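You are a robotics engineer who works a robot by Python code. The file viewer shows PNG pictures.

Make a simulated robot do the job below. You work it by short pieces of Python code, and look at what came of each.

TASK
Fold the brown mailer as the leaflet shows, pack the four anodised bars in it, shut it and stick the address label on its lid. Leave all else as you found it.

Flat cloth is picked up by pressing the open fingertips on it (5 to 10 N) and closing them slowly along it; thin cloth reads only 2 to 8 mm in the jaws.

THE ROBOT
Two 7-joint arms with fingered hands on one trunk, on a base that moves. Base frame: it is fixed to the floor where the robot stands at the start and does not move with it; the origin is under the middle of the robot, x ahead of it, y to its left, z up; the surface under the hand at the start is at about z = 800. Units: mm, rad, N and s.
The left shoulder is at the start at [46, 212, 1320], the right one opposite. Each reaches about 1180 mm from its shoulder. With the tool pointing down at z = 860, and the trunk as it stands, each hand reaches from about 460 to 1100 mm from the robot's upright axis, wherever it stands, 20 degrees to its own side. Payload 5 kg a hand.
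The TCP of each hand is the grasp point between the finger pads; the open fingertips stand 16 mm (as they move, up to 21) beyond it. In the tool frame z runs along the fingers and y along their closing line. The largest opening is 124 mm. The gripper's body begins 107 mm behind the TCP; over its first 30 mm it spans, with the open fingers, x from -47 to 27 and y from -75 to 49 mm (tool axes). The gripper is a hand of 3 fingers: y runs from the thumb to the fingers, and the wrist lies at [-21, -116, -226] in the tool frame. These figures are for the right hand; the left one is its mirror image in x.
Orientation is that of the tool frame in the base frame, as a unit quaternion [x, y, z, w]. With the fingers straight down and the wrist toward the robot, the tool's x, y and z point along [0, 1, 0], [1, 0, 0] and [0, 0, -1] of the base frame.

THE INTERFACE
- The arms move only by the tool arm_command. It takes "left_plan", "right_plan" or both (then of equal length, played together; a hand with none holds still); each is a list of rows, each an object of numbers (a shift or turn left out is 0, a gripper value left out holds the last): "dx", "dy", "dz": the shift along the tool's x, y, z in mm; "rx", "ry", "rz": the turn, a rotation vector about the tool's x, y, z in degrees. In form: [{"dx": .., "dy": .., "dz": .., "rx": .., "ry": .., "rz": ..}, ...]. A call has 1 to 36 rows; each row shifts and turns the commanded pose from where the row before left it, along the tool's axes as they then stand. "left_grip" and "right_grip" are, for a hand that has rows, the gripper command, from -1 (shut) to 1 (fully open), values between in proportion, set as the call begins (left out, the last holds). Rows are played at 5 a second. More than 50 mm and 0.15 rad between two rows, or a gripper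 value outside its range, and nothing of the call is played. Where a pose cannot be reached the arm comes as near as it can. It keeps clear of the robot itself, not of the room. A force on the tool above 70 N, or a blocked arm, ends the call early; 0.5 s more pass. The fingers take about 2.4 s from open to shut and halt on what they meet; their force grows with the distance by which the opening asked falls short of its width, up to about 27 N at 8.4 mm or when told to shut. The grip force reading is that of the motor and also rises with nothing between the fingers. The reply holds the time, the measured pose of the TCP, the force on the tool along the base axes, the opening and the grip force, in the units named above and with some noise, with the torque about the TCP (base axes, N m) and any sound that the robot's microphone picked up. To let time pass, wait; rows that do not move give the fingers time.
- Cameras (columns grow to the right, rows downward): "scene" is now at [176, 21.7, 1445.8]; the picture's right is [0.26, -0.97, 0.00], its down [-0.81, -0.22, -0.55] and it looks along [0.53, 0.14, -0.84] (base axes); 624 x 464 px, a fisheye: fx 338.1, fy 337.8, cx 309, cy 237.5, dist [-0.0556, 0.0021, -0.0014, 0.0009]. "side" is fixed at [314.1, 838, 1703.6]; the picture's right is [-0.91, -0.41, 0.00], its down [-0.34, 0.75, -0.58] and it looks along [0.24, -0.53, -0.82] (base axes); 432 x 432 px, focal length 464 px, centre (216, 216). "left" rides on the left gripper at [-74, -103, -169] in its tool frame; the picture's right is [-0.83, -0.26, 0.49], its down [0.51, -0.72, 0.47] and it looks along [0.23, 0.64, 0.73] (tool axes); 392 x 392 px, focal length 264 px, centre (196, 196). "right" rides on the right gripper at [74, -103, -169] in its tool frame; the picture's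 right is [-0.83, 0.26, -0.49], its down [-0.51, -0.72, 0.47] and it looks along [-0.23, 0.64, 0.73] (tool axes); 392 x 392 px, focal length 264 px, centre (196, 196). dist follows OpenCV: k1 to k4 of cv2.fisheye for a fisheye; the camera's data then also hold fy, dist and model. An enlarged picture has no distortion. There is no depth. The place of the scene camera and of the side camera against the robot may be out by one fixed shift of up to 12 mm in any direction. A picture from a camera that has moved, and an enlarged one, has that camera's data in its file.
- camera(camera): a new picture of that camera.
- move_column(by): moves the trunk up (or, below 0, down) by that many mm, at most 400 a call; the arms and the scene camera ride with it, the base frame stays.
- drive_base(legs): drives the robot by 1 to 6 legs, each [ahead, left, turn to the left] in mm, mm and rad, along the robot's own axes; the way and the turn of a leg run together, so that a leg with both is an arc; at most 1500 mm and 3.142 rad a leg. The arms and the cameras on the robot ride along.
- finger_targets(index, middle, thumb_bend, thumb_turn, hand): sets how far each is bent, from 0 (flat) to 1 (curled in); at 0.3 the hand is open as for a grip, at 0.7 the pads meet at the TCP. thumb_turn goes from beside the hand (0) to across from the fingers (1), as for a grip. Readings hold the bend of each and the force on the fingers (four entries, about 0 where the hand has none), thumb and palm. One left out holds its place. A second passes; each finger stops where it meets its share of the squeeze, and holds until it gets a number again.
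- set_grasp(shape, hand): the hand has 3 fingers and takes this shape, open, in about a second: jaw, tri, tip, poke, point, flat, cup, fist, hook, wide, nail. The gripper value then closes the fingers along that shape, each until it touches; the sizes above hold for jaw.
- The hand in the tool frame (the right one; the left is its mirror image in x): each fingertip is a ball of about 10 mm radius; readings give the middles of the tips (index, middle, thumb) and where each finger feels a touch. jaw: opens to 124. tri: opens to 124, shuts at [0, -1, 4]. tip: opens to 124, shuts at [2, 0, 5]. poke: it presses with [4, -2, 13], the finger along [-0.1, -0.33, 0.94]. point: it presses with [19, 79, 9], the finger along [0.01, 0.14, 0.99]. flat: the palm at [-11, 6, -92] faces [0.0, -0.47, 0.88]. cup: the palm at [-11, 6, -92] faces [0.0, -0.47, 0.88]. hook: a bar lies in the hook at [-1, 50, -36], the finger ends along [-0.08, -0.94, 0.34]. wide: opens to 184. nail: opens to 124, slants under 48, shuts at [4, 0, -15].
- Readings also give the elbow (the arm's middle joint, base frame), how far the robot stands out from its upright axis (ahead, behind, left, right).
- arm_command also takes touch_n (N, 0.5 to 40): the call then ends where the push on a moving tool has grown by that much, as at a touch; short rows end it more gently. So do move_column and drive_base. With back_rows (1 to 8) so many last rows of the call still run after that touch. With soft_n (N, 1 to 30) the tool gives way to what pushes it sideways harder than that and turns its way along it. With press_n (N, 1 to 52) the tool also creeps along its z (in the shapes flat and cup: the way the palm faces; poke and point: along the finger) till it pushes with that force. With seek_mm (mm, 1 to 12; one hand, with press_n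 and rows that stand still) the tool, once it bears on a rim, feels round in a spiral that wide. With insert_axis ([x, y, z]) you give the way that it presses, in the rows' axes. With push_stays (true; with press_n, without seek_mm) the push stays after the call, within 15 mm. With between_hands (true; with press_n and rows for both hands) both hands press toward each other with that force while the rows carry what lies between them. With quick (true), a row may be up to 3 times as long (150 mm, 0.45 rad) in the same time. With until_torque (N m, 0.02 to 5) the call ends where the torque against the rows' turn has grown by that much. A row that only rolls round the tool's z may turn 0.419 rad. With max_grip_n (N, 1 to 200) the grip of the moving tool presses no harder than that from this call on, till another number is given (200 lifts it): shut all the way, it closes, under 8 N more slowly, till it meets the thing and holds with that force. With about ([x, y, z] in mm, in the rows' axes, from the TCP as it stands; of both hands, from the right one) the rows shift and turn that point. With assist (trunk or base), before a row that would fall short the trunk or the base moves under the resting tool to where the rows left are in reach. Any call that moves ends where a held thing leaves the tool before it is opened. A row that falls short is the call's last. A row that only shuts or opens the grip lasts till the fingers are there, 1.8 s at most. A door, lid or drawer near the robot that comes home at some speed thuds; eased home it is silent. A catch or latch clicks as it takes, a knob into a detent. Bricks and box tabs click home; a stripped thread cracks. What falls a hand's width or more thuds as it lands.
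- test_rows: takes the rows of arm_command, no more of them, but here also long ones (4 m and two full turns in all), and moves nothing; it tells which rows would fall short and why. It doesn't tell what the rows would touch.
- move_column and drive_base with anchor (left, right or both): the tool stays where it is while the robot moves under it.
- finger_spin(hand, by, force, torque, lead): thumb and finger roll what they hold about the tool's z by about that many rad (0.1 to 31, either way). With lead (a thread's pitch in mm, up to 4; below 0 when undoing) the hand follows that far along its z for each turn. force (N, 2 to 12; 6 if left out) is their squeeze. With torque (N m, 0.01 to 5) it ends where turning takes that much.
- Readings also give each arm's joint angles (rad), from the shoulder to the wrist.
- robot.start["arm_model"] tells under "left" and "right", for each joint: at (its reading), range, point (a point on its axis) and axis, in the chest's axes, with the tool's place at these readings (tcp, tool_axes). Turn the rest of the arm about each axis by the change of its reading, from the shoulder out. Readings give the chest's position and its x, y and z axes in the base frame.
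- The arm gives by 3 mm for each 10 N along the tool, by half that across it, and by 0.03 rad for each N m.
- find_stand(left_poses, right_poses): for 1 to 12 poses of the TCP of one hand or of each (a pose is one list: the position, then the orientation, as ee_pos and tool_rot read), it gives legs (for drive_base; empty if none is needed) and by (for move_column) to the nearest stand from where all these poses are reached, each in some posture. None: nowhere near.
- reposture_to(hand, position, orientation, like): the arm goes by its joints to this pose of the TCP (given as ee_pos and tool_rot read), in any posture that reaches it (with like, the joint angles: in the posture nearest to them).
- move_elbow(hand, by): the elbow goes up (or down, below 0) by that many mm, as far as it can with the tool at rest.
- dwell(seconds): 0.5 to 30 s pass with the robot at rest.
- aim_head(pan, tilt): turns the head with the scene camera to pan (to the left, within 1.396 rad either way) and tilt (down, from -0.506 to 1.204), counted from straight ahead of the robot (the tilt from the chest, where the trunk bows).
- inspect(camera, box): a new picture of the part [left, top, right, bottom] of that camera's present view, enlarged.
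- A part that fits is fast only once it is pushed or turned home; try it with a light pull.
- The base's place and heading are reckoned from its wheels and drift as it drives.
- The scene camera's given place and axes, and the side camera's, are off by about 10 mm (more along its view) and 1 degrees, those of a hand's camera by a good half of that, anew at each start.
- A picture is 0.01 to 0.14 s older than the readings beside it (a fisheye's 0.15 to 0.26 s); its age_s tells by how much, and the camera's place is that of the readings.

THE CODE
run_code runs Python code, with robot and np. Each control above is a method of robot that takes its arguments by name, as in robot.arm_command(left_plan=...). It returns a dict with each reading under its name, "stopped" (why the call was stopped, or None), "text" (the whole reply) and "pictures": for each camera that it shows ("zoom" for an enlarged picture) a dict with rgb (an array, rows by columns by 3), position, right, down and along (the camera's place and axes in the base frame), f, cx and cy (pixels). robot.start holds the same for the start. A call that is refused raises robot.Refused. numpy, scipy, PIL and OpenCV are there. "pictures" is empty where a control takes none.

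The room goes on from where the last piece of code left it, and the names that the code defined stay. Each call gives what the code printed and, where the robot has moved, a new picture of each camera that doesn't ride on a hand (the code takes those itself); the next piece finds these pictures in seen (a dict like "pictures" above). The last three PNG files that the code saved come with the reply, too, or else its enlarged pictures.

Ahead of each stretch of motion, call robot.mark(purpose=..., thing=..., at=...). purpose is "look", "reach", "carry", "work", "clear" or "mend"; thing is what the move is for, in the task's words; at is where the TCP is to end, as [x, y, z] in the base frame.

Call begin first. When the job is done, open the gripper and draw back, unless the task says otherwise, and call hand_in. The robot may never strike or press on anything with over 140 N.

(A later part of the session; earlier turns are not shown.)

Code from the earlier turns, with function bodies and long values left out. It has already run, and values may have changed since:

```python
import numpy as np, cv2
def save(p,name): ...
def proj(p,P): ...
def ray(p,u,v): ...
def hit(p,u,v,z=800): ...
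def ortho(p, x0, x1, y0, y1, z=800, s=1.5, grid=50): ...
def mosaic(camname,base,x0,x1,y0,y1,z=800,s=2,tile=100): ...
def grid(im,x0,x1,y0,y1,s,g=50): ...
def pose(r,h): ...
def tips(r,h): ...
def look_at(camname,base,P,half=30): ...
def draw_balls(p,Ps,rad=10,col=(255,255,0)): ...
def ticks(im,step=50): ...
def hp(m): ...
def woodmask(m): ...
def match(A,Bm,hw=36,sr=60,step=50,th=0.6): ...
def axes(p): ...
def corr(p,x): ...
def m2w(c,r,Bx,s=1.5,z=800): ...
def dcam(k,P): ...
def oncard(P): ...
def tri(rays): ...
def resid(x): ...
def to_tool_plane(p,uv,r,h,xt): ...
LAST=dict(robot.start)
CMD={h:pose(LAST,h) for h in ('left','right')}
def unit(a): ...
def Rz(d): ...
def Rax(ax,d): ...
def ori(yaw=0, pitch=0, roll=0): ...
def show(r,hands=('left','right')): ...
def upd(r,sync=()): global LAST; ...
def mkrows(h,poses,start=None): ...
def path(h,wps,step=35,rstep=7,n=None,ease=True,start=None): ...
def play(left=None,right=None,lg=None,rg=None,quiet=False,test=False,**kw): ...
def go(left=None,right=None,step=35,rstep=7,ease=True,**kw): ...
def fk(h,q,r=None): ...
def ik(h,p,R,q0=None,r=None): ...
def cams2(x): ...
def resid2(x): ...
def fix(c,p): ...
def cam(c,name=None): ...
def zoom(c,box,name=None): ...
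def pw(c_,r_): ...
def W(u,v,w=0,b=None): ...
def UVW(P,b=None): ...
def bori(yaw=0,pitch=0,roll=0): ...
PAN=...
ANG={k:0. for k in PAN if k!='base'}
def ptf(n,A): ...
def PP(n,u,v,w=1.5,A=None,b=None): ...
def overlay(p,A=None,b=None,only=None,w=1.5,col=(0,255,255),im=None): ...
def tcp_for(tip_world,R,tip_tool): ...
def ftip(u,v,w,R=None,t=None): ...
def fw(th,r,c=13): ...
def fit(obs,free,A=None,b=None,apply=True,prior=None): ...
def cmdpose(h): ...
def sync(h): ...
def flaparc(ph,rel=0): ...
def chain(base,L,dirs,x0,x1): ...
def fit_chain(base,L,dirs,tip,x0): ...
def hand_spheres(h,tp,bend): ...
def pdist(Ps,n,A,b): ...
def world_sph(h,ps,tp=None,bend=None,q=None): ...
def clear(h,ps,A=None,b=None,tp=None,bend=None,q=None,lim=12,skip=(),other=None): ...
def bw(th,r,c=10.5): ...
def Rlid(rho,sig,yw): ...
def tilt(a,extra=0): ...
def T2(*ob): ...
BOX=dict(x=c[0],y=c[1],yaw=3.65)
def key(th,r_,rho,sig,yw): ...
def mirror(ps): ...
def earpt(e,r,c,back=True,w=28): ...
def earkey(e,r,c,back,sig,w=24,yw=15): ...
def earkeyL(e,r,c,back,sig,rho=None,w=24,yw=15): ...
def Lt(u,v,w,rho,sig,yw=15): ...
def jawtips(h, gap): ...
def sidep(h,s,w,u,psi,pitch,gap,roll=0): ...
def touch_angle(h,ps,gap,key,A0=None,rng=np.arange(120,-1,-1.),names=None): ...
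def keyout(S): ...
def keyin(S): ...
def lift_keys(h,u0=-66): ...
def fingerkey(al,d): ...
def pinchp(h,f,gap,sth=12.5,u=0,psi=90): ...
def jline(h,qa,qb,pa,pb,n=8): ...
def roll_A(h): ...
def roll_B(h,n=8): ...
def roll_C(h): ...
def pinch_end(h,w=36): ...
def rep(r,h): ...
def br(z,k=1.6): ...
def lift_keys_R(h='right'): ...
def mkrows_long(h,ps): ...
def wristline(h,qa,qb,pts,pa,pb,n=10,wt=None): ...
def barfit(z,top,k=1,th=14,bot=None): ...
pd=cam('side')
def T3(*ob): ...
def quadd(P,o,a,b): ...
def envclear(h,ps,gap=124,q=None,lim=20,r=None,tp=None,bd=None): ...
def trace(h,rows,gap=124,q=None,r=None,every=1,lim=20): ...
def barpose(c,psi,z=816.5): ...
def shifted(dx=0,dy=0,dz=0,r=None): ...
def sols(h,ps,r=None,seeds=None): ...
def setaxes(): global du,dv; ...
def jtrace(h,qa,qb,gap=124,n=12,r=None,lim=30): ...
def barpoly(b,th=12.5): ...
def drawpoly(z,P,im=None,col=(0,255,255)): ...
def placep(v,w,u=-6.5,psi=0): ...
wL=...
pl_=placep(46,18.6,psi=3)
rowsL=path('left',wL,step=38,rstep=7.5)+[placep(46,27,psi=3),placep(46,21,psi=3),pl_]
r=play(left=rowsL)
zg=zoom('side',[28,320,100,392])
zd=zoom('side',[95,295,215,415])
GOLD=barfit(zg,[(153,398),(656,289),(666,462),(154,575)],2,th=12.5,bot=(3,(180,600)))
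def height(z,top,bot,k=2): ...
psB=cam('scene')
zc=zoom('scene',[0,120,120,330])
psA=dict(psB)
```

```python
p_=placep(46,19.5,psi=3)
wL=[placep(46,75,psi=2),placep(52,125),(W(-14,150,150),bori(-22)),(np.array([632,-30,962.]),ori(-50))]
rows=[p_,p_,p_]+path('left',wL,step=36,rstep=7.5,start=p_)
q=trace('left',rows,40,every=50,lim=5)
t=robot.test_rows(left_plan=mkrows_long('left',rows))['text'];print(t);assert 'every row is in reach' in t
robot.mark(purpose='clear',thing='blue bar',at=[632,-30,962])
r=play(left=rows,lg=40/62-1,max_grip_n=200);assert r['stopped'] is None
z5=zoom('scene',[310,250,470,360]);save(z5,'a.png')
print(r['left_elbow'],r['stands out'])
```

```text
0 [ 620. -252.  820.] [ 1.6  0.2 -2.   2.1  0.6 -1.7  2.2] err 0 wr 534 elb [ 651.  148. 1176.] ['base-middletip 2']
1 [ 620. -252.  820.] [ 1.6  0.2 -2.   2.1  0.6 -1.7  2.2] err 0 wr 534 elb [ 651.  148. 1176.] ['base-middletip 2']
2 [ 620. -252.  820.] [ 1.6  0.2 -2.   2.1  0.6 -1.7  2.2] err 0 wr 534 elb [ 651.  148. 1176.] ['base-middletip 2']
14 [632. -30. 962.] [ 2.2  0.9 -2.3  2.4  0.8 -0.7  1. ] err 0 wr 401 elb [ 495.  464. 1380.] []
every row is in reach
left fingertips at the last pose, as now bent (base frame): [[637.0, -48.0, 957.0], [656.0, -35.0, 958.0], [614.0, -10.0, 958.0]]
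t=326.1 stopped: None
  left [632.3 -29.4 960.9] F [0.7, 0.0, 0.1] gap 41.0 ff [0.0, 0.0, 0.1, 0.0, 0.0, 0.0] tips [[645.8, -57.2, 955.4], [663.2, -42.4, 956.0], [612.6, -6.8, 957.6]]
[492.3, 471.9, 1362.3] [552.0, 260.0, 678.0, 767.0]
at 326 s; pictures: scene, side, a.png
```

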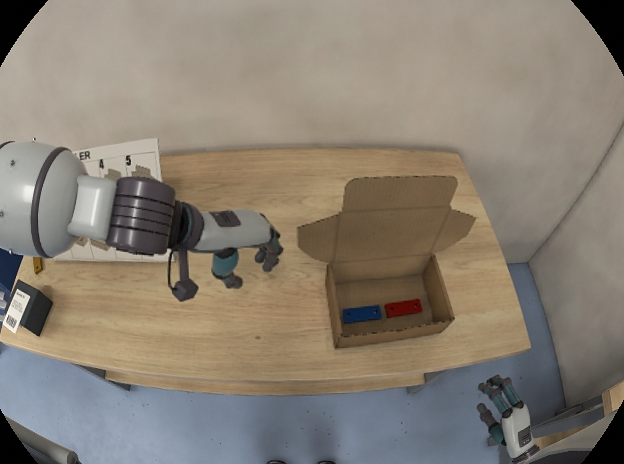

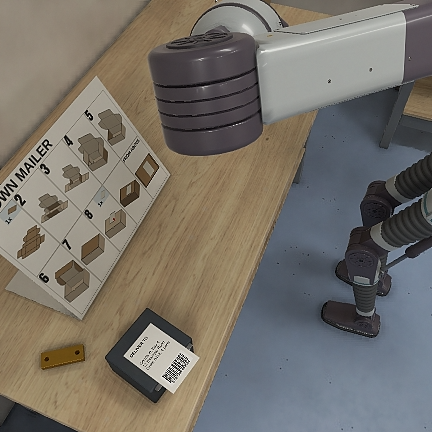

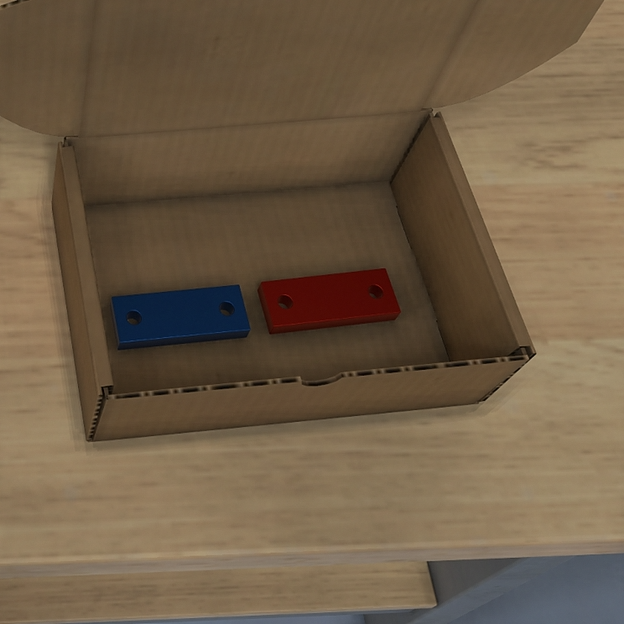

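```python
print([ (UVW(b['c']).round(1),b['yaw']) for b in (barfit(z5,[(111,296),(241,285),(249,329),(118,341)],1,th=15.5),barfit(z5,[(259,282),(387,269),(401,311),(270,326)],1,th=15.5))])
robot.mark(purpose='reach',thing='gold bar',at=[717,686,816])
r=robot.drive_base(legs=[[-40,640,0]]);upd(r);show(r);print(r['robot x, y, heading'],r['left_elbow']);sync('left');sync('right')
save(cam('left'),'b.png')
```

```text
[(array([-10.5,  52.6,  15.5]), np.float64(-84.3)), (array([ -8.2, -41.3,  15.5]), np.float64(-83.1))]
t=332.1 stopped: None
  left [595.4 604.6 960.2] F [-0.1, -0.1, -0.7] gap 41.0 ff [0.0, 0.1, 0.0, 0.0, 0.0, 0.0] tips [[608.9, 576.8, 954.7], [626.2, 591.6, 955.2], [575.7, 627.2, 957.0]]
  right [364.2 117.9 791.1] F [0.7, 0.0, 0.5] gap 46.9 ff [0.0, 0.0, 0.0, 0.1, 0.0, 0.0] tips [[385.7, 133.8, 814.1], [392.5, 109.6, 814.8], [345.5, 112.5, 762.2]]
[112.6, 515.8, -0.015] [463.0, 1103.8, 1365.8]
at 332 s; pictures: scene, side, b.png
```

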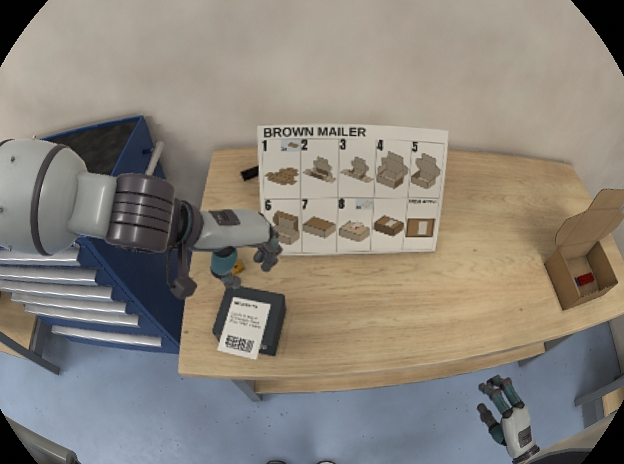

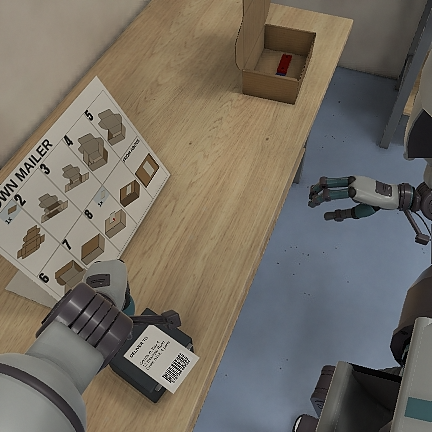

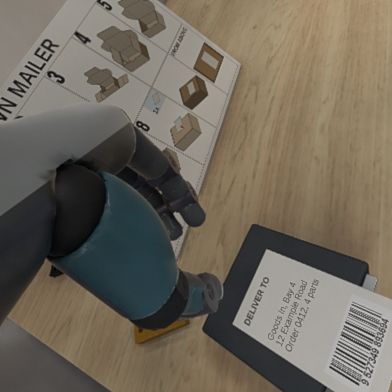

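```python
psC=cam('scene')
zk=zoom('scene',[215,140,285,210]);save(br(zk,1.5),'a.png')
zl=zoom('scene',[335,190,445,255]);save(zl,'b.png')
zd2=zoom('scene',[205,275,295,365]);save(zd2,'c.png')
```

```text
at 332 s; pictures: a.png, b.png, c.png
```

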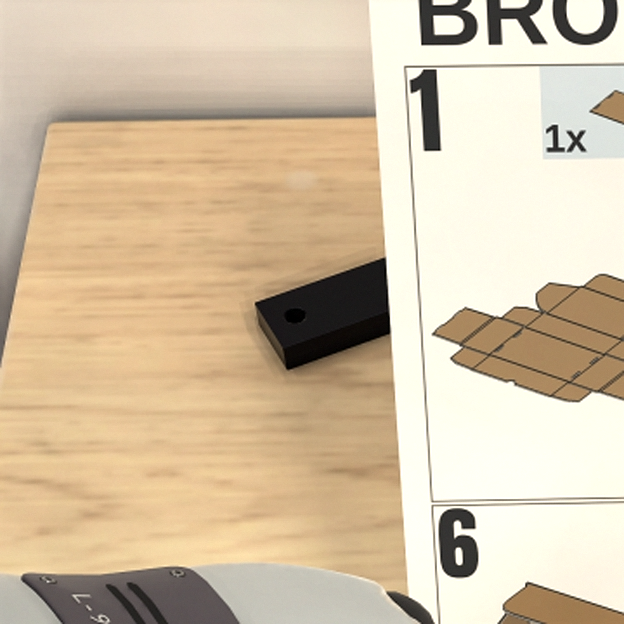

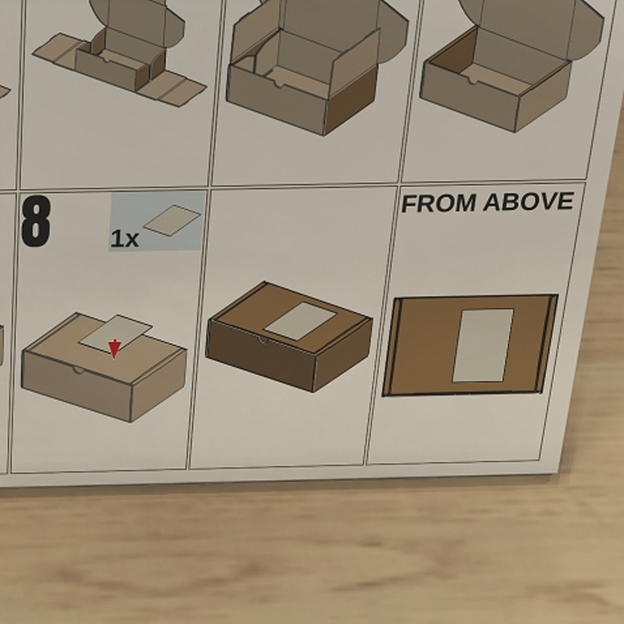

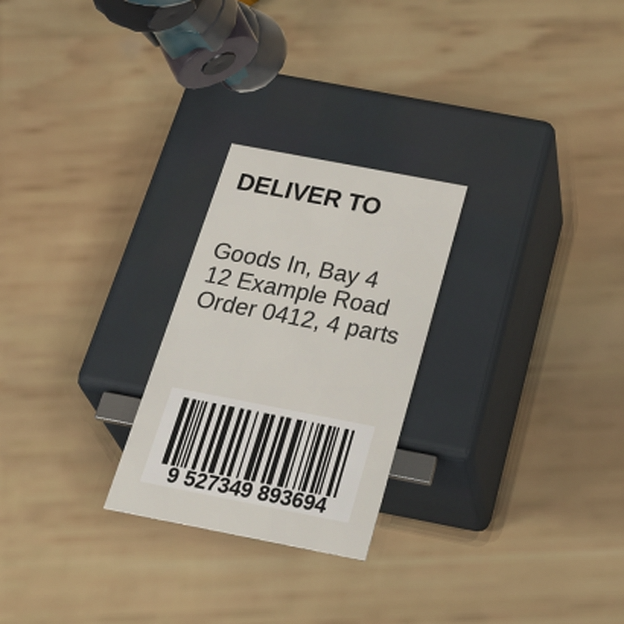

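```python
a=hit(zk,255,302,812.5);b=hit(zk,286,348,812.5);c=hit(zk,385,258,812.5);d=hit(zk,388,314,812.5)
ax=unit(unit(c-a)+unit(d-b));print(a,b,np.linalg.norm(a-b),ax)
BLACK=dict(c=(a+b)/2+40*ax,yaw=np.degrees(np.arctan2(ax[1],ax[0])));print(BLACK)
print('table corner',hit(zk,48,123),'edge',hit(zk,0,380))
LS=[(205,438),(401,202),(754,452),(565,711)];LC=[(232,143),(468,185),(365,560),(104,509)]
for H in (73,):
    print(np.array([hit(zd,u/2,v/2,800+H) for u,v in LS]).round(1));Lc=np.array([hit(zd2,u,v,800+H) for u,v in LC]);print(Lc.round(1),[round(np.linalg.norm(Lc[i]-Lc[i-1]),1) for i in range(4)])
print('leaflet BR',hit(zl,559,474,802),'BL',hit(psC,267,256,802))
Hm=cv2.getPerspectiveTransform(np.float32([(395,297),(558,295),(542,394),(382,396)]),np.float32([(79,119),(79,-119),(-79,-119),(-79,119)]))
print(cv2.perspectiveTransform(np.float32([[(462,310),(513,309),(503,382),(452,382)]]),Hm).round(1))
zl2=zoom('scene',[398,208,444,246]);save(zl2,'b.png')
zl3=zoom('scene',[262,200,345,255]);save(zl3,'a.png')
```

```text
[1004.87  693.03  812.5 ] [978.86 677.78 812.5 ] 30.140723566512897 [ 0.47 -0.89  0.  ]
{'c': array([1010.48,  650.  ,  812.5 ]), 'yaw': np.float64(-62.26914232647731)}
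table corner [1129.65  799.54  800.  ] edge [972.33 791.8  800.  ]
[[589.1 651.6 873. ]
 [574.6 577.4 873. ]
 [463.  599.2 873. ]
 [477.3 673.3 873. ]]
[[587.8 648.3 873. ]
 [573.9 573.7 873. ]
 [461.8 595.2 873. ]
 [475.6 669.5 873. ]] [np.float64(114.1), np.float64(75.9), np.float64(114.1), np.float64(75.6)]
leaflet BR [742.99 183.68 802.  ] BL [730.18 597.18 802.  ]
[[[ 57.3  18.3]
  [ 57.8 -56.3]
  [-58.7 -58.1]
  [-57.7  17.7]]]
at 332 s; pictures: b.png, a.png
```

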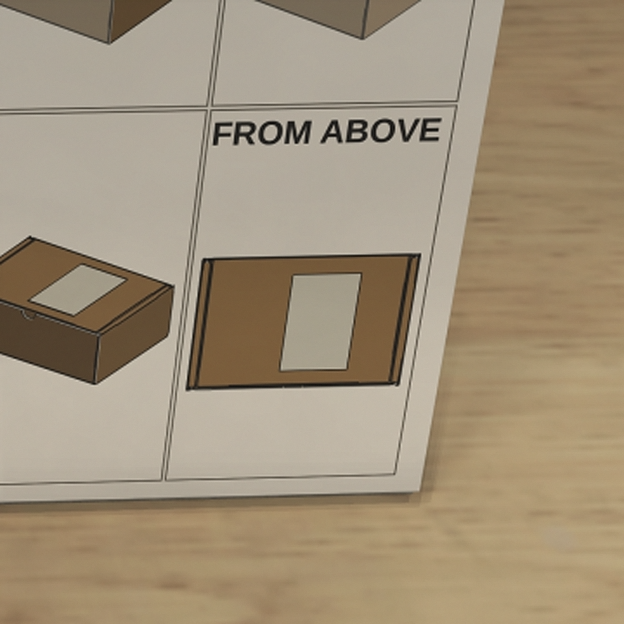

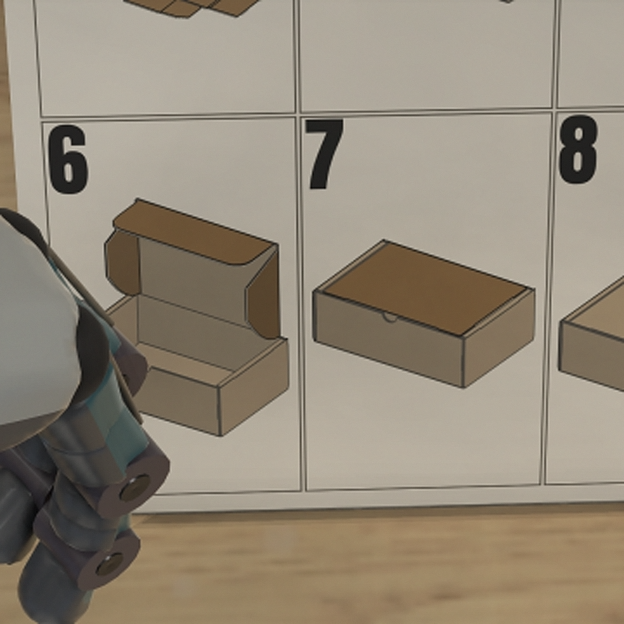

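```python
OFF=np.array([-1.3,-3.7,0])
def envclear(h,ps,gap=124,q=None,lim=20,r=None,tp=None,bd=None,other=None,box=True,skip=()):
    sp=fullsph(h,ps,gap,q,r,tp,bd)
    P=np.array([s[1] for s in sp]);rr=np.array([s[2] for s in sp])
    edge=467.4+(90-P[:,1])*.0352
    dd=np.abs((P-[555,616,836])@Rz(-11))-[54,60,37]
    ds={'leaflet':quadd(P,(742,184,802),(890,190,1067),(728,606,802)),'foot':quadd(P,(742,184,802),(935,191,802),(728,606,802)),'leg':quadd(P,(825,187,950),(935,191,802),(811,609,950)),'wall':1185-(P[:,1]+212)*.036-P[:,0],
        'disp':np.linalg.norm(np.maximum(dd,0),axis=1),'table':np.sqrt(np.maximum(edge-P[:,0],0)**2+np.maximum(-665-P[:,1],0)**2+np.maximum(P[:,1]-795,0)**2+np.maximum(P[:,2]-800,0)**2),
        'cab':np.linalg.norm(np.maximum(np.abs(P-[850,1300,500])-[300,380,500],0),axis=1)}
    if box:
        for n in PAN:
            if n not in skip: ds[n]=pdist(P,n,ANG,BOX)
    if other is not None:
        Q=np.array([s[1] for s in other]);rq=np.array([s[2] for s in other]);ds['other']=(np.linalg.norm(P[:,None]-Q[None],axis=2)-rq).min(1)
    res=[]
    for n,d in ds.items():
        d=d-rr;i=d.argmin()
        if d[i]<lim: res.append('%s-%s %.0f'%(n,sp[i][0],d[i]))
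    return res
def fullsph(h,ps,gap=124,q=None,r=None,tp=None,bd=None):
    if tp is None: tp,bd=jawtips(h,gap)
    sp=world_sph(h,ps,tp,bd,None)
    if q is not None:
        pts=fk(h,q,r)[2];e=unit(pts[3]-pts[5])
        sp+=[('forearm',pts[5]+e*s,r_) for s,r_ in ((70,55),(130,72),(180,80),(230,72),(300,50),(370,50),(440,65))]
    return sp
def trace2(L,Rr,gl,gr,every=4,lim=15,r=None,ql=None,qr=None,**kw):
    r=r or LAST;ql=np.array(r['left_joint angles']) if ql is None else ql;qr=np.array(r['right_joint angles']) if qr is None else qr
    n=max(len(L),len(Rr))
    for i in range(n):
        a=L[min(i,len(L)-1)];b=Rr[min(i,len(Rr)-1)]
        ql,el,pl_=ik('left',*a,q0=ql,r=r);qr,er,pr_=ik('right',*b,q0=qr,r=r)
        cl=envclear('left',a,gl,ql,lim,r,other=fullsph('right',b,gr,qr,r),**kw);cr=envclear('right',b,gr,qr,lim,r,**kw)
        if i%every==0 or cl or cr or el>2 or er>2 or i==n-1: print(i,'L',a[0].round(),ql.round(1),round(el),cl,'| R',b[0].round(),qr.round(1),round(er),cr)
    return ql,qr
GOLDc=GOLD['c']+OFF
gG=barpose(GOLDc+3.5*(ori(-53)@np.array([1.,0,0])),-53,816.3);preG=(gG[0]+[0,0,50],gG[1])
gK=barpose(BLACK['c']-4*(ori(BLACK['yaw'])@np.array([1.,0,0])),BLACK['yaw'],816.3);preK=(gK[0]+[0,0,50],gK[1])
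print('gold R');SG=sols('right',preG);print('black L');SK=sols('left',preK,seeds=[LAST['left_joint angles'],[1.5,.6,-1.6,1.2,0,-.7,1]])
print(envclear('left',gK,100,SK[0],30),envclear('right',gG,47,SG[2],30,other=fullsph('left',gK,100,SK[0])))
```

```text
gold R
   [ 0.64 -0.38 -0.66  1.6  -0.82 -1.99  1.28] 1 elb [322. 504. 910.] wr 694
   [ 0.64 -0.38 -0.66  1.6  -0.82 -1.99  1.28] 1 elb [322. 504. 910.] wr 694
   [ 1.55  0.03 -1.68  1.6   0.83 -1.99  2.46] 0 elb [ 610.  326. 1150.] wr 694
   [ 1.55  0.03 -1.68  1.6   0.83 -1.99  2.46] 0 elb [ 610.  326. 1150.] wr 694
   [-0.05 -0.38 -0.12  1.97 -2.84  0.47  2.98] 360 elb [ 32. 490. 893.] wr 568
   [ 0.64 -0.38 -0.67  1.6   2.32  1.99 -1.86] 1 elb [322. 504. 910.] wr 694
black L
   [ 1.58  0.53 -1.46  1.02  1.81 -0.87 -0.79] 0 elb [ 576.  938. 1183.] wr 838
   [ 1.35  0.45 -0.95  1.02  1.41 -1.1  -0.78] 0 elb [ 555.  911. 1104.] wr 838
['table-middletip 2'] ['leaflet-middle1 9', 'foot-middle2 26', 'table-middletip 2']
at 332 s; pictures: none, as the robot has not moved
```

```python
gG=barpose(GOLDc+3.5*(ori(37)@np.array([1.,0,0])),37,816.3);preG=(gG[0]+[0,0,50],gG[1])
print('gold R');SG=sols('right',preG)
qa=np.array(LAST['right_joint angles']);qb=SG[3]
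JR,Q=wristline('right',qa,qb,[np.array([385,170,900.]),np.array([490,400,975.]),np.array([640,610,965.]),np.array([705,678,915.])],CMD['right'],preG,14)
for ps_,qq in zip(JR,Q): print(ps_[0].round(),ps_[1][:,2].round(2),qq.round(1),envclear('right',ps_,100,qq))
wL=[(np.array([690,715,965.]),ori(-52)),(np.array([880,745,950.]),ori(-57)),(np.array([995,670,905.]),preK[1]),preK]
rowsR=path('right',JR,step=38,rstep=7.8);n=len(rowsR);print(n)
rowsL=path('left',wL,step=36,rstep=7.5);print(len(rowsL))
trace2(rowsL,rowsR,100,100,lim=20)
print(robot.test_rows(right_plan=mkrows('right',rowsR),left_plan=mkrows('left',rowsL+[rowsL[-1]]*(n-len(rowsL))))['text'])
```

```text
gold R
   [ 1.    0.26 -1.05  1.88  0.41 -1.38  0.54] 0 elb [464. 212. 958.] wr 600
   [ 0.88  0.18 -0.92  1.88  0.34 -1.44  0.4 ] 0 elb [427. 245. 923.] wr 600
   [ 1.24  0.35 -1.33  1.88  0.53 -1.26  0.78] 0 elb [ 528.  172. 1039.] wr 600
   [ 1.56  0.37 -1.69  1.88  0.63 -1.08  1.08] 0 elb [ 591.  163. 1160.] wr 600
   [ 0.62 -0.08 -0.49  1.86 -2.84  1.5   2.98] 51 elb [327. 362. 870.] wr 608
   [ 0.53 -0.17 -0.71  1.89  2.84  1.49 -2.98] 87 elb [280. 412. 864.] wr 596
[367. 125. 834.] [ 0.67  0.27 -0.69] [ 0.9  1.6 -2.2  2.2  1.3  1.3 -0.4] []
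[376. 147. 873.] [ 0.6   0.36 -0.71] [ 0.9  1.7 -2.1  2.3  1.3  1.1 -0.3] []
[388. 178. 907.] [ 0.53  0.45 -0.72] [ 1.   1.8 -2.1  2.3  1.2  0.9 -0.2] []
[418. 250. 942.] [ 0.44  0.59 -0.68] [ 1.1  1.8 -2.   2.4  1.2  0.8 -0.1] []
[463. 347. 969.] [ 0.3   0.73 -0.62] [ 1.2  1.6 -1.9  2.4  1.1  0.6  0. ] []
[510. 433. 975.] [ 0.16  0.77 -0.62] [ 1.3  1.4 -1.8  2.4  1.1  0.4  0.1] []
[569. 520. 972.] [ 0.07  0.75 -0.66] [ 1.4  1.1 -1.8  2.3  1.   0.2  0.3] []
[624. 591. 967.] [ 0.03  0.68 -0.74] [ 1.5  0.9 -1.7  2.1  0.9  0.   0.4] []
[659. 631. 959.] [ 0.01  0.58 -0.82] [ 1.5  0.8 -1.7  2.1  0.9 -0.2  0.5] []
[687. 660. 940.] [ 0.01  0.46 -0.89] [ 1.5  0.7 -1.6  2.   0.8 -0.3  0.6] []
[704. 677. 919.] [-0.    0.34 -0.94] [ 1.5  0.6 -1.6  1.9  0.8 -0.5  0.7] []
[709. 681. 901.] [-0.01  0.22 -0.98] [ 1.6  0.5 -1.7  1.9  0.7 -0.7  0.8] []
[713. 684. 884.] [-0.01  0.11 -0.99] [ 1.6  0.4 -1.7  1.9  0.7 -0.9  1. ] []
[714. 685. 866.] [ 0.  0. -1.] [ 1.6  0.4 -1.7  1.9  0.6 -1.1  1.1] []
26
17
0 L [604. 619. 962.] [ 2.2  1.  -2.2  2.4  0.8 -0.7  0.9] 0 [] | R [365. 119. 808.] [ 0.9  1.5 -2.2  2.1  1.4  1.4 -0.5] 0 []
4 L [690. 715. 965.] [ 2.3  1.1 -2.4  2.2  1.3 -0.5  0.3] 0 [] | R [395. 195. 918.] [ 0.9  1.8 -2.   2.4  1.2  0.9 -0.2] 0 []
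8 L [824. 742. 957.] [ 2.1  1.  -2.2  1.8  1.9 -0.5 -0.4] 0 [] | R [451. 324. 966.] [ 1.   1.6 -1.8  2.4  1.1  0.6 -0. ] 0 []
12 L [952. 712. 932.] [ 1.9  0.7 -2.   1.3  2.1 -0.7 -0.8] 0 [] | R [522. 452. 975.] [ 1.2  1.3 -1.7  2.4  1.   0.3  0.2] 0 []
16 L [1007.  648.  866.] [ 1.8  0.5 -1.9  1.   2.2 -0.7 -0.9] 0 [] | R [608. 572. 969.] [ 1.4  1.  -1.7  2.2  1.   0.1  0.3] 0 []
20 L [1007.  648.  866.] [ 1.8  0.5 -1.9  1.   2.2 -0.7 -0.9] 0 [] | R [697. 671. 928.] [ 1.4  0.6 -1.5  2.   0.9 -0.5  0.6] 0 []
24 L [1007.  648.  866.] [ 1.8  0.5 -1.9  1.   2.2 -0.7 -0.9] 0 [] | R [714. 685. 872.] [ 1.4  0.4 -1.5  1.9  0.6 -1.1  0.9] 0 []
25 L [1007.  648.  866.] [ 1.8  0.5 -1.9  1.   2.2 -0.7 -0.9] 0 [] | R [714. 685. 866.] [ 1.4  0.4 -1.5  1.9  0.6 -1.2  1. ] 0 []
every row is in reach
left fingertips at the last pose, as now bent (base frame): [[1014.0, 618.0, 861.0], [1034.0, 628.0, 861.0], [993.0, 675.0, 863.0]]
right fingertips at the last pose, as now bent (base frame): [[735.0, 713.0, 861.0], [750.0, 694.0, 861.0], [686.0, 664.0, 862.0]]
at 332 s; pictures: scene, side
```

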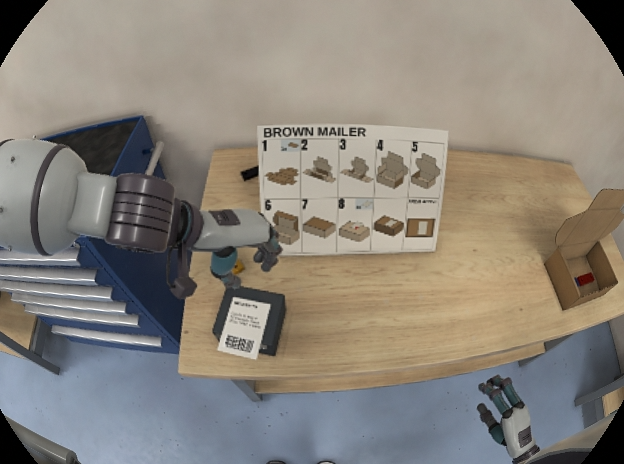

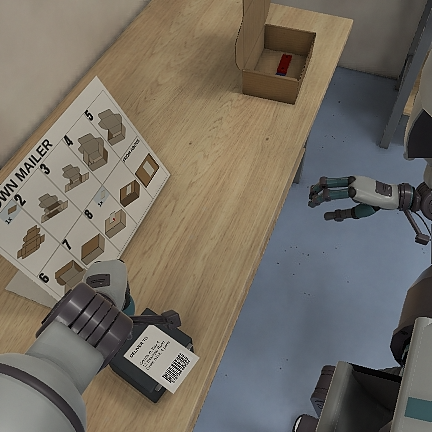

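```python
robot.mark(purpose='reach',thing='black bar and gold bar',at=gK[0].round().tolist())
r=play(left=rowsL,right=rowsR,lg=102/62-1,rg=102/62-1)
print(r['left_joint angles'],r['right_joint angles'],r['right_elbow'])
pl=cam('left');pr=cam('right')
zK=look_at('left',pl,BLACK['c'],85);save(cv2.resize(drawpoly(zK,barpoly(BLACK),br(zK,1.5)),(784,784),interpolation=cv2.INTER_CUBIC),'a.png')
G2=dict(GOLD,c=GOLDc);zG=look_at('right',pr,GOLDc,85);save(cv2.resize(drawpoly(zG,barpoly(G2)),(784,784),interpolation=cv2.INTER_CUBIC),'b.png')
```

```text
t=337.7 stopped: None
  left [1006.3  647.5  866.3] F [0.2, -0.6, 0.6] gap 102.0 ff [0.1, 0.0, 0.1, 0.0, 0.0, 0.0] tips [[1026.2, 590.0, 861.4], [1048.4, 600.3, 861.7], [977.3, 702.7, 863.8]]
  right [714.3 686.4 866.1] F [0.4, -0.3, 0.4] gap 102.0 ff [0.0, 0.0, 0.0, 0.0, 0.0, 0.0] tips [[756.7, 729.9, 860.8], [772.6, 710.3, 861.7], [664.8, 649.4, 861.5]]
[1.747, 0.517, -1.829, 1.012, 2.157, -0.723, -0.888] [1.389, 0.37, -1.499, 1.878, 0.579, -1.178, 0.927] [563.4, 163.3, 1095.4]
at 338 s; pictures: scene, side, a.png, b.png
```

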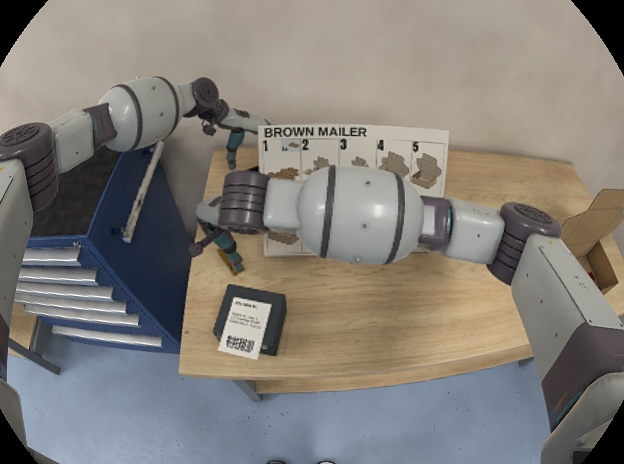

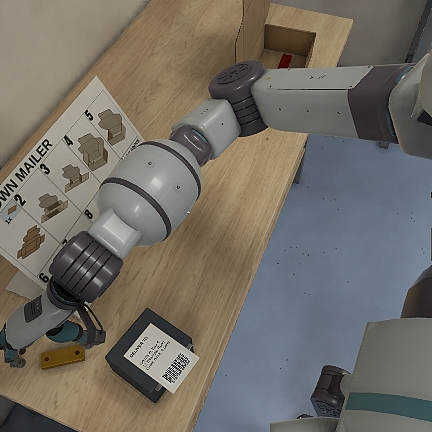

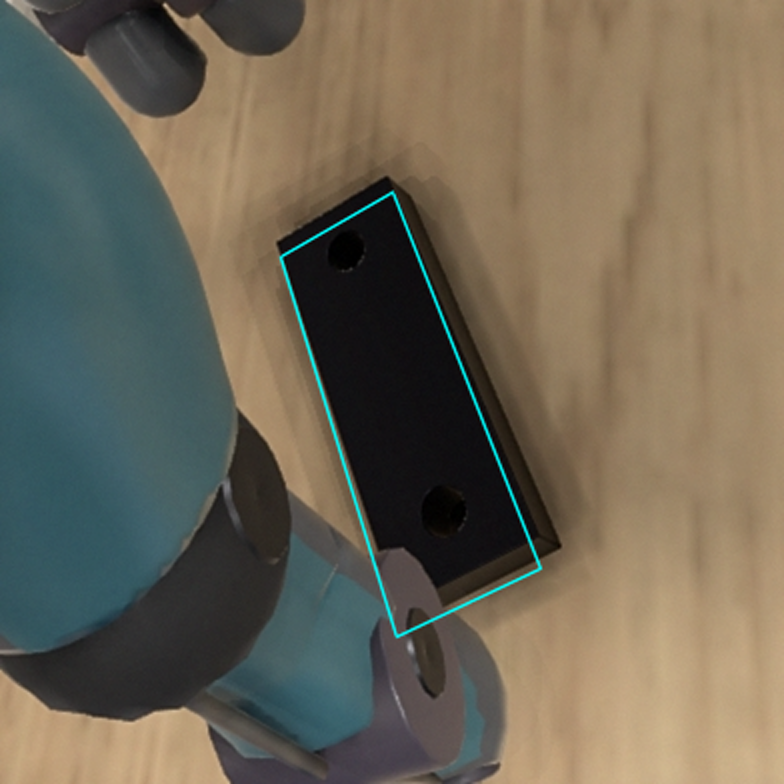

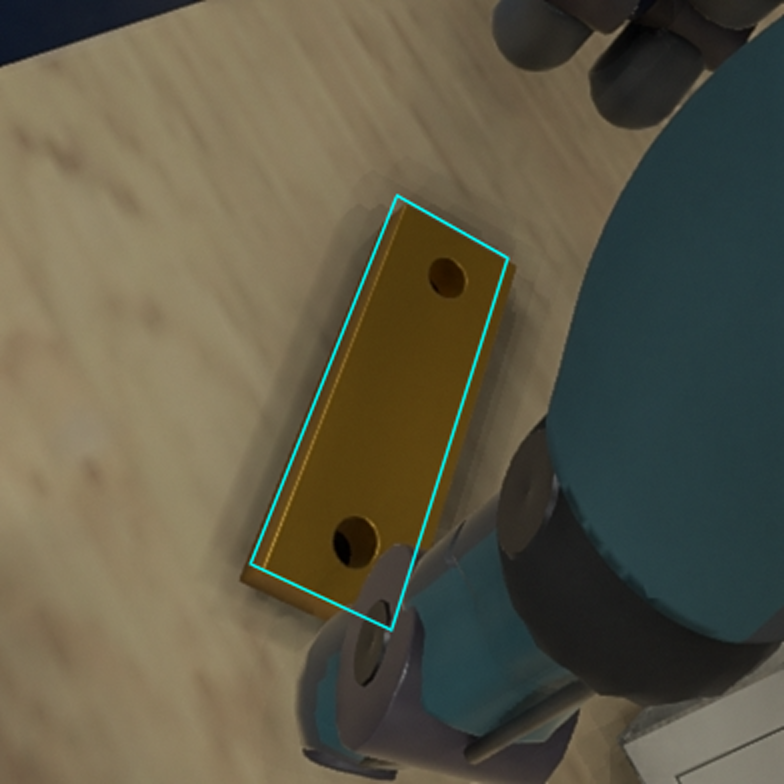

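```python
ims=[]
for h,p_ in (('left',pl),('right',pr)):
    T=tips(LAST,h);z=look_at(h,p_,(T[0]+T[1])/2,45);im=cv2.resize(br(z,1.5),(600,600),interpolation=cv2.INTER_CUBIC);k=600/392
    for t in T[:2]:
        uv=proj(z,t)[0]*k;rad=9.3*z['f']*k/((t-z['position'])@z['along']);cv2.circle(im,(int(uv[0]),int(uv[1])),int(rad),(0,255,255),1,cv2.LINE_AA)
    ims.append(im)
save(np.hstack(ims),'a.png')
K2=barfit(zK,[(277,242),(389,177),(537,542),(388,610)],2,th=12.5);G3=barfit(zG,[(403,203),(516,265),(402,632),(263,569)],2,th=12.5)
for h,b in (('left',K2),('right',G3)):
    p,R=pose(LAST,h);print(b,(R.T@(b['c']-p)).round(1))
```

```text
{'c': array([1012. ,  646.2,  812.5]), 'yaw': np.float64(-62.1), 'L': array([29.2, 79.7, 30.2, 79.1])} [ 4.5  3.7 53.8]
{'c': array([717.2, 680.6, 812.5]), 'yaw': np.float64(37.1), 'L': array([29.5, 79.1, 28.6, 78.9])} [-6.3 -1.2 53.6]
at 338 s; pictures: a.png
```

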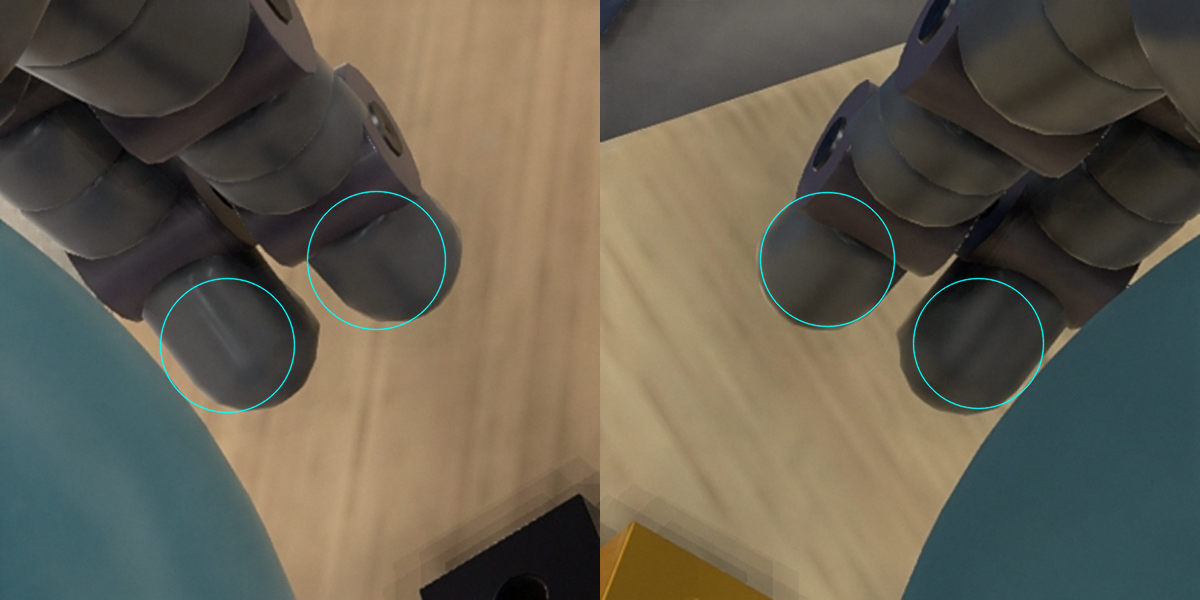

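```python
p,R=pose(LAST,'left');gK=(np.r_[(p+R@np.array([2.8,3.,0]))[:2],816.2],ori(-62.1))
p,R=pose(LAST,'right');gG=(np.r_[(p+R@np.array([-3.3,-1.,0]))[:2],816.2],ori(37.1))
robot.mark(purpose='reach',thing='black bar and gold bar',at=gK[0].round().tolist())
r=go(left=[gK],right=[gG],step=18);assert r['stopped'] is None
r=play(left=[gK]*8,right=[gG]*8,lg=-1,rg=-1,max_grip_n=18);rep(r,'left');rep(r,'right')
pl=cam('left');pr=cam('right');save(np.hstack([br(pl,1.5),pr['rgb']]),'a.png')
```

```text
t=339.2 stopped: None
  left [1010.3  646.5  818.1] F [0.3, -0.3, 0.6] gap 102.0 ff [0.0, 0.0, 0.0, 0.0, 0.1, 0.1] tips [[1030.7, 589.2, 813.2], [1052.9, 599.7, 813.5], [980.7, 701.4, 815.6]]
  right [716.2 684.  816.5] F [0.4, -0.2, 0.2] gap 102.0 ff [0.0, 0.0, 0.1, 0.1, 0.1, 0.1] tips [[758.4, 727.7, 811.1], [774.4, 708.2, 811.9], [666.9, 646.8, 812.1]]
t=342.1 stopped: None
  left [1010.1  646.4  817.7] F [-0.5, -0.4, 0.1] gap 74.1 ff [12.0, 5.6, 0.0, 0.1, 17.5, 0.1] tips [[1023.8, 600.9, 812.7], [1045.4, 612.6, 812.0], [986.6, 688.9, 814.2]]
  right [716.4 684.  816. ] F [0.3, -0.5, -0.3] gap 74.1 ff [11.4, 5.7, 0.0, 0.0, 17.0, 0.0] tips [[748.7, 718.4, 810.3], [764.0, 699.3, 811.1], [677.1, 654.0, 812.1]]
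[0.46, 0.46, 0.46, 0.99] [[-9.4, 46.6, 5.0], [15.2, 46.5, 5.6], [-0.7, -48.6, 3.5]] [[-7.9, 39.7, 5.1], [14.8, 39.7, 4.5], [0.3, -41.8, 4.4]] [array([475.1, 857.6,  12.7]), array([497.8, 867.2,  12. ]), array([446.3, 948.8,  14.2])] 18.2
[]
[0.47, 0.46, 0.46, 0.99] [[8.2, 46.5, 5.8], [-16.3, 47.2, 5.0], [-0.4, -49.4, 3.8]] [[8.2, 39.3, 4.9], [-15.5, 38.8, 4.9], [-0.1, -42.5, 4.2]] [array([ 212.3, 1000.5,   10.3]), array([225.7, 979.9,  11.1]), array([135. , 943. ,  12.1])] 17.9
[]
at 342 s; pictures: scene, side, a.png
```

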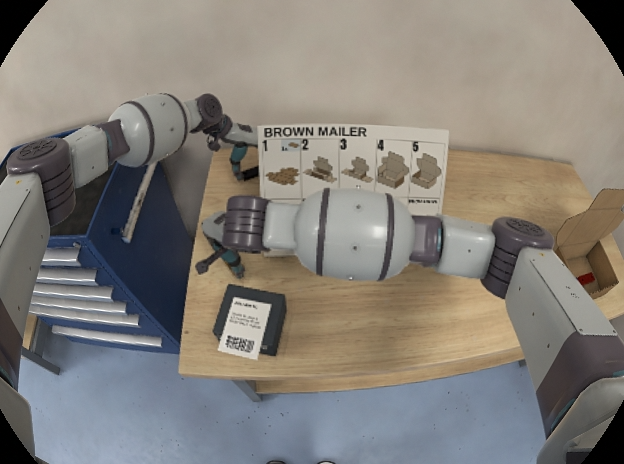

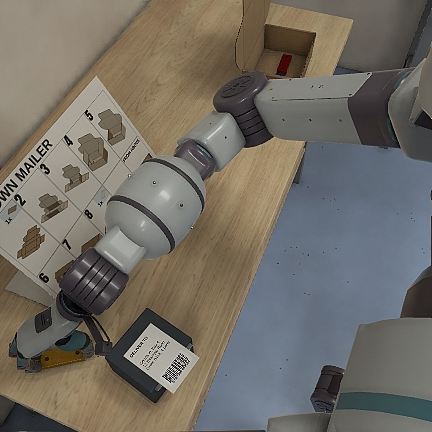

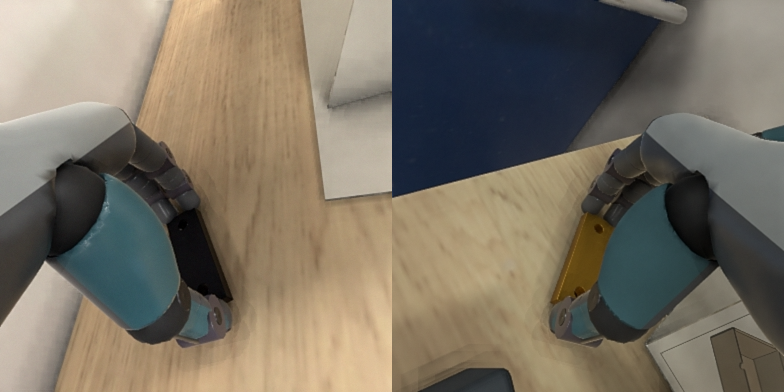

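```python
def flapp(h,th,gam,phi,p=50,a=88,out=50,back=0,b=None,A0=None):
    A=dict(A0 or ANG);A['lid']=90+phi-A['back'];A['flapR']=th
    P=PP('flapR',157+a,-(107.4+out),1.5,A)
    A['flapR']=th+gam;Rm,_=ptf('flapR',A);Rm=Rz(BOX['yaw'])@Rm
    y=Rm@np.array([0,0,1.]);z=Rm@np.array([-np.sin(np.radians(p)),np.cos(np.radians(p)),0]);R=np.c_[np.cross(y,z),y,z]
    ps=(P-(4+back)*z,R)
    return ps if h=='right' else mirror(ps)
def tuckp(be,pitch,v=-25,d=52,phi=-3,back=0):
    A=dict(ANG);A['lid']=90+phi-A['back'];A['tuck']=be
    R=bori(0,pitch);return (PP('tuck',306.3+d,v,1.5,A)-(4+back)*R[:,2],R)
def standr(x,y,hd=0):
    r=dict(LAST);bx_,by_,bh=LAST['robot x, y, heading'];Rr=Rz(hd-np.degrees(bh))
    r['chest position']=list(np.array([x,y,0])+Rr@(np.array(LAST['chest position'])-[bx_,by_,0]));r['chest axes']=[list(Rr@np.array(a)) for a in LAST['chest axes']];return r
for st in ((34,-354,5),):
    rD=standr(*st)
    for h,q0 in (('left',[1.9,.7,-2.1,1.8,2.1,-.6,-.9]),('right',[1.9,.7,-2.1,1.8,2.1,-.6,-.9])):
        q=np.array(q0)
        for k in ((3,35,-3),(20,30,-3),(45,20,-3),(70,10,-3),(97,-5,-3),(97,-5,20),(97,-5,45)):
            ps_=flapp(h,*k);q,e,pts=ik(h,*ps_,q0=q,r=rD);print(h,k,q.round(2),round(e),pts[3].round(),pts[5].round())
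    q=np.array([1.3,.9,-1.4,2,.5,-1,1.])
    for k in ((0,25),(30,45),(60,62),(90,78),(112,88)):
        ps_=tuckp(*k);q,e,pts=ik('right',*ps_,q0=q,r=rD);print('tuck',k,q.round(2),round(e),pts[3].round(),pts[5].round(),round(np.linalg.norm(pts[5]-pts[1])))
```

```text
left (3, 35, -3) [ 1.73  0.95 -1.66  1.63  2.4  -1.07 -2.36] 0 [ 330.  259. 1259.] [ 703.   43. 1158.]
left (20, 30, -3) [ 1.75  1.03 -1.7   1.79  2.32 -0.84 -2.15] 0 [ 301.  279. 1268.] [ 653.   33. 1161.]
left (45, 20, -3) [ 1.83  1.08 -1.83  1.97  2.08 -0.54 -1.75] 0 [ 281.  291. 1289.] [ 594.    3. 1164.]
left (70, 10, -3) [ 1.74  1.08 -1.73  2.12  1.36 -0.47 -0.91] 0 [ 276.  292. 1269.] [ 547.  -43. 1166.]
left (97, -5, -3) [ 1.58  1.03 -1.55  2.2   0.86 -0.65 -0.35] 0 [ 290.  278. 1227.] [ 523.  -94. 1168.]
left (97, -5, 20) [ 1.11  1.07 -1.33  2.32  0.01 -0.62 -0.11] 0 [ 216.  283. 1137.] [ 425. -104. 1079.]
left (97, -5, 45) [ 0.78  1.02 -1.29  2.21 -1.09 -0.6   0.37] 0 [ 159.  263. 1067.] [ 367. -109.  947.]
right (3, 35, -3) [ 1.73  0.95 -1.66  1.63  2.41 -1.08 -2.36] 0 [ 437. -897. 1259.] [ 766. -618. 1158.]
right (20, 30, -3) [ 1.75  1.03 -1.7   1.79  2.33 -0.85 -2.16] 0 [ 411. -922. 1269.] [ 715. -619. 1160.]
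right (45, 20, -3) [ 1.83  1.08 -1.82  1.97  2.09 -0.55 -1.76] 0 [ 393. -939. 1289.] [ 651. -600. 1164.]
right (70, 10, -3) [ 1.75  1.09 -1.74  2.12  1.38 -0.46 -0.93] 0 [ 389. -940. 1271.] [ 596. -563. 1166.]
right (97, -5, -3) [ 1.58  1.04 -1.56  2.19  0.88 -0.64 -0.36] 0 [ 400. -925. 1230.] [ 563. -517. 1168.]
right (97, -5, 20) [ 1.11  1.08 -1.33  2.32  0.01 -0.6  -0.11] 0 [ 327. -943. 1139.] [ 465. -527. 1079.]
right (97, -5, 45) [ 0.78  1.03 -1.29  2.21 -1.1  -0.59  0.39] 0 [ 269. -935. 1070.] [ 407. -532.  947.]
tuck (0, 25) [ 1.45  0.66 -1.26  2.22  0.22 -1.6   1.33] 0 [ 492. -786. 1152.] [ 526. -354. 1241.] 475
tuck (30, 45) [ 1.35  0.69 -1.42  2.32 -0.31 -1.58  1.44] 0 [ 465. -801. 1116.] [ 458. -360. 1157.] 435
tuck (60, 62) [ 1.27  0.7  -1.58  2.28 -0.8  -1.58  1.57] 0 [ 443. -806. 1085.] [ 425. -363. 1064.] 452
tuck (90, 78) [ 1.22  0.67 -1.7   2.12 -1.19 -1.62  1.72] 0 [ 432. -796. 1061.] [ 425. -363.  967.] 512
tuck (112, 88) [ 1.2   0.63 -1.75  1.98 -1.39 -1.67  1.83] 0 [ 431. -781. 1047.] [ 443. -362.  905.] 567
at 342 s; pictures: none, as the robot has not moved
```

```python
wL=[(gK[0]+[0,0,12],gK[1]),(gK[0]+[-8,20,60],gK[1]),(np.array([880,745,940.]),ori(-62)),(np.array([740,755,955.]),ori(-66)),(np.array([632,738,955.]),ori(-70))]
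wR=[(gG[0]+[0,0,12],gG[1]),(gG[0]+[-3,-5,75],gG[1]),(np.array([675,600,945.]),ori(42)),(np.array([625,280,955.]),ori(65))]
n=17;rowsL=path('left',wL,n=n);rowsR=path('right',wR,n=n)
print(max(np.linalg.norm(np.diff([p_[0] for p_ in x],axis=0),axis=1).max() for x in (rowsL,rowsR)))
trace2(rowsL,rowsR,78,78,lim=15,every=8)
t=robot.test_rows(right_plan=mkrows('right',rowsR),left_plan=mkrows('left',rowsL))['text'];print(t);assert 'every row is in reach' in t
robot.mark(purpose='carry',thing='black bar and gold bar to the mailer',at=W(28,0,20).round().tolist())
r=play(left=rowsL,right=rowsR);assert r['stopped'] is None
print(r['left_touch'],r['right_touch'],r['stands out'])
```

```text
36.9483525865422
0 L [1010.  646.  830.] [ 1.7  0.5 -1.8  0.9  2.1 -0.7 -0.9] 0 [] | R [715. 683. 831.] [ 1.4  0.4 -1.5  1.8  0.5 -1.1  0.9] 0 []
8 L [854. 748. 945.] [ 1.9  1.  -1.9  1.6  2.  -0.7 -0.7] 0 [] | R [655. 521. 950.] [ 1.5  0.8 -1.4  2.2  0.8 -1.1  0.7] 0 []
16 L [632. 738. 955.] [ 2.   1.3 -2.   2.2  1.7 -0.7 -0.4] 0 [] | R [625. 280. 955.] [ 1.5  1.3 -1.5  2.2  1.5 -0.8 -0.3] 0 []
every row is in reach
left fingertips at the last pose, as now bent (base frame): [[640.0, 691.0, 950.0], [662.0, 699.0, 950.0], [615.0, 784.0, 951.0]]
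right fingertips at the last pose, as now bent (base frame): [[637.0, 325.0, 950.0], [659.0, 316.0, 950.0], [603.0, 235.0, 951.0]]
t=346.1 stopped: None
  left [631.2 739.4 953.4] F [-0.6, -0.2, -0.2] gap 74.5 ff [11.8, 5.6, 0.0, 0.1, 17.2, 0.0] tips [[638.4, 692.4, 948.3], [661.4, 700.9, 947.8], [613.9, 784.8, 950.0]]
  right [623.5 280.8 954. ] F [-0.1, 0.4, -2.2] gap 73.3 ff [10.8, 6.1, 0.0, 0.0, 17.1, 0.0] tips [[635.7, 326.4, 948.4], [658.2, 316.7, 949.2], [603.6, 235.5, 950.9]]
[[-8.3, 39.4, 5.2], [15.0, 40.9, 4.9], [0.7, -41.2, 4.0]] [[8.0, 39.6, 4.8], [-16.1, 38.6, 5.2], [-0.8, -41.9, 3.1]] [572.0, 260.0, 747.0, 750.0]
at 346 s; pictures: scene, side
```

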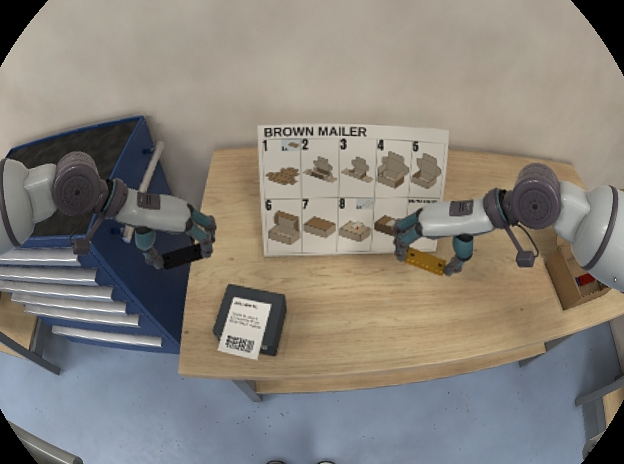

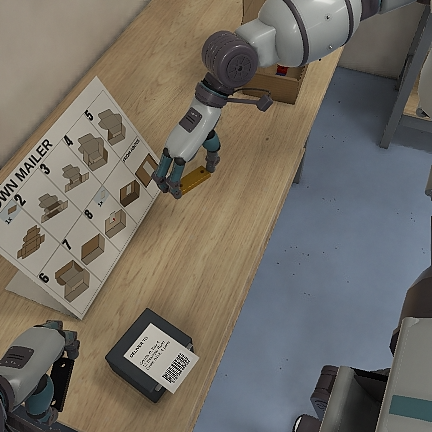

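```python
print(LAST['right_elbow'])
r=robot.drive_base(legs=[[-124,-867,0.105]]);upd(r);show(r);print(r['robot x, y, heading']);sync('left');sync('right')
ps=cam('scene');z5=zoom('scene',[215,105,405,295]);save(overlay(z5,only=['front','back','lid','tuck','flapL','flapR','outL','outR']),'a.png');save(br(z5,1.3),'b.png')
```

```text
[295.3, -151.1, 1261.6]
t=354.2 stopped: None
  left [522.  -67.9 955.6] F [-0.2, 0.3, -1.7] gap 74.5 ff [12.1, 5.7, 0.0, 0.0, 17.7, 0.1] tips [[535.7, -114.1, 950.1], [555.9, -103.2, 949.8], [500.2, -24.4, 952.2]]
  right [ 558.3 -526.6  954.4] F [-0.2, 0.3, -0.8] gap 73.7 ff [10.9, 5.7, 0.0, 0.0, 16.6, 0.1] tips [[565.9, -480.0, 948.8], [589.3, -487.4, 949.7], [541.5, -573.0, 950.5]]
[34.2, -338.1, 0.091]
at 354 s; pictures: scene, side, a.png, b.png
```

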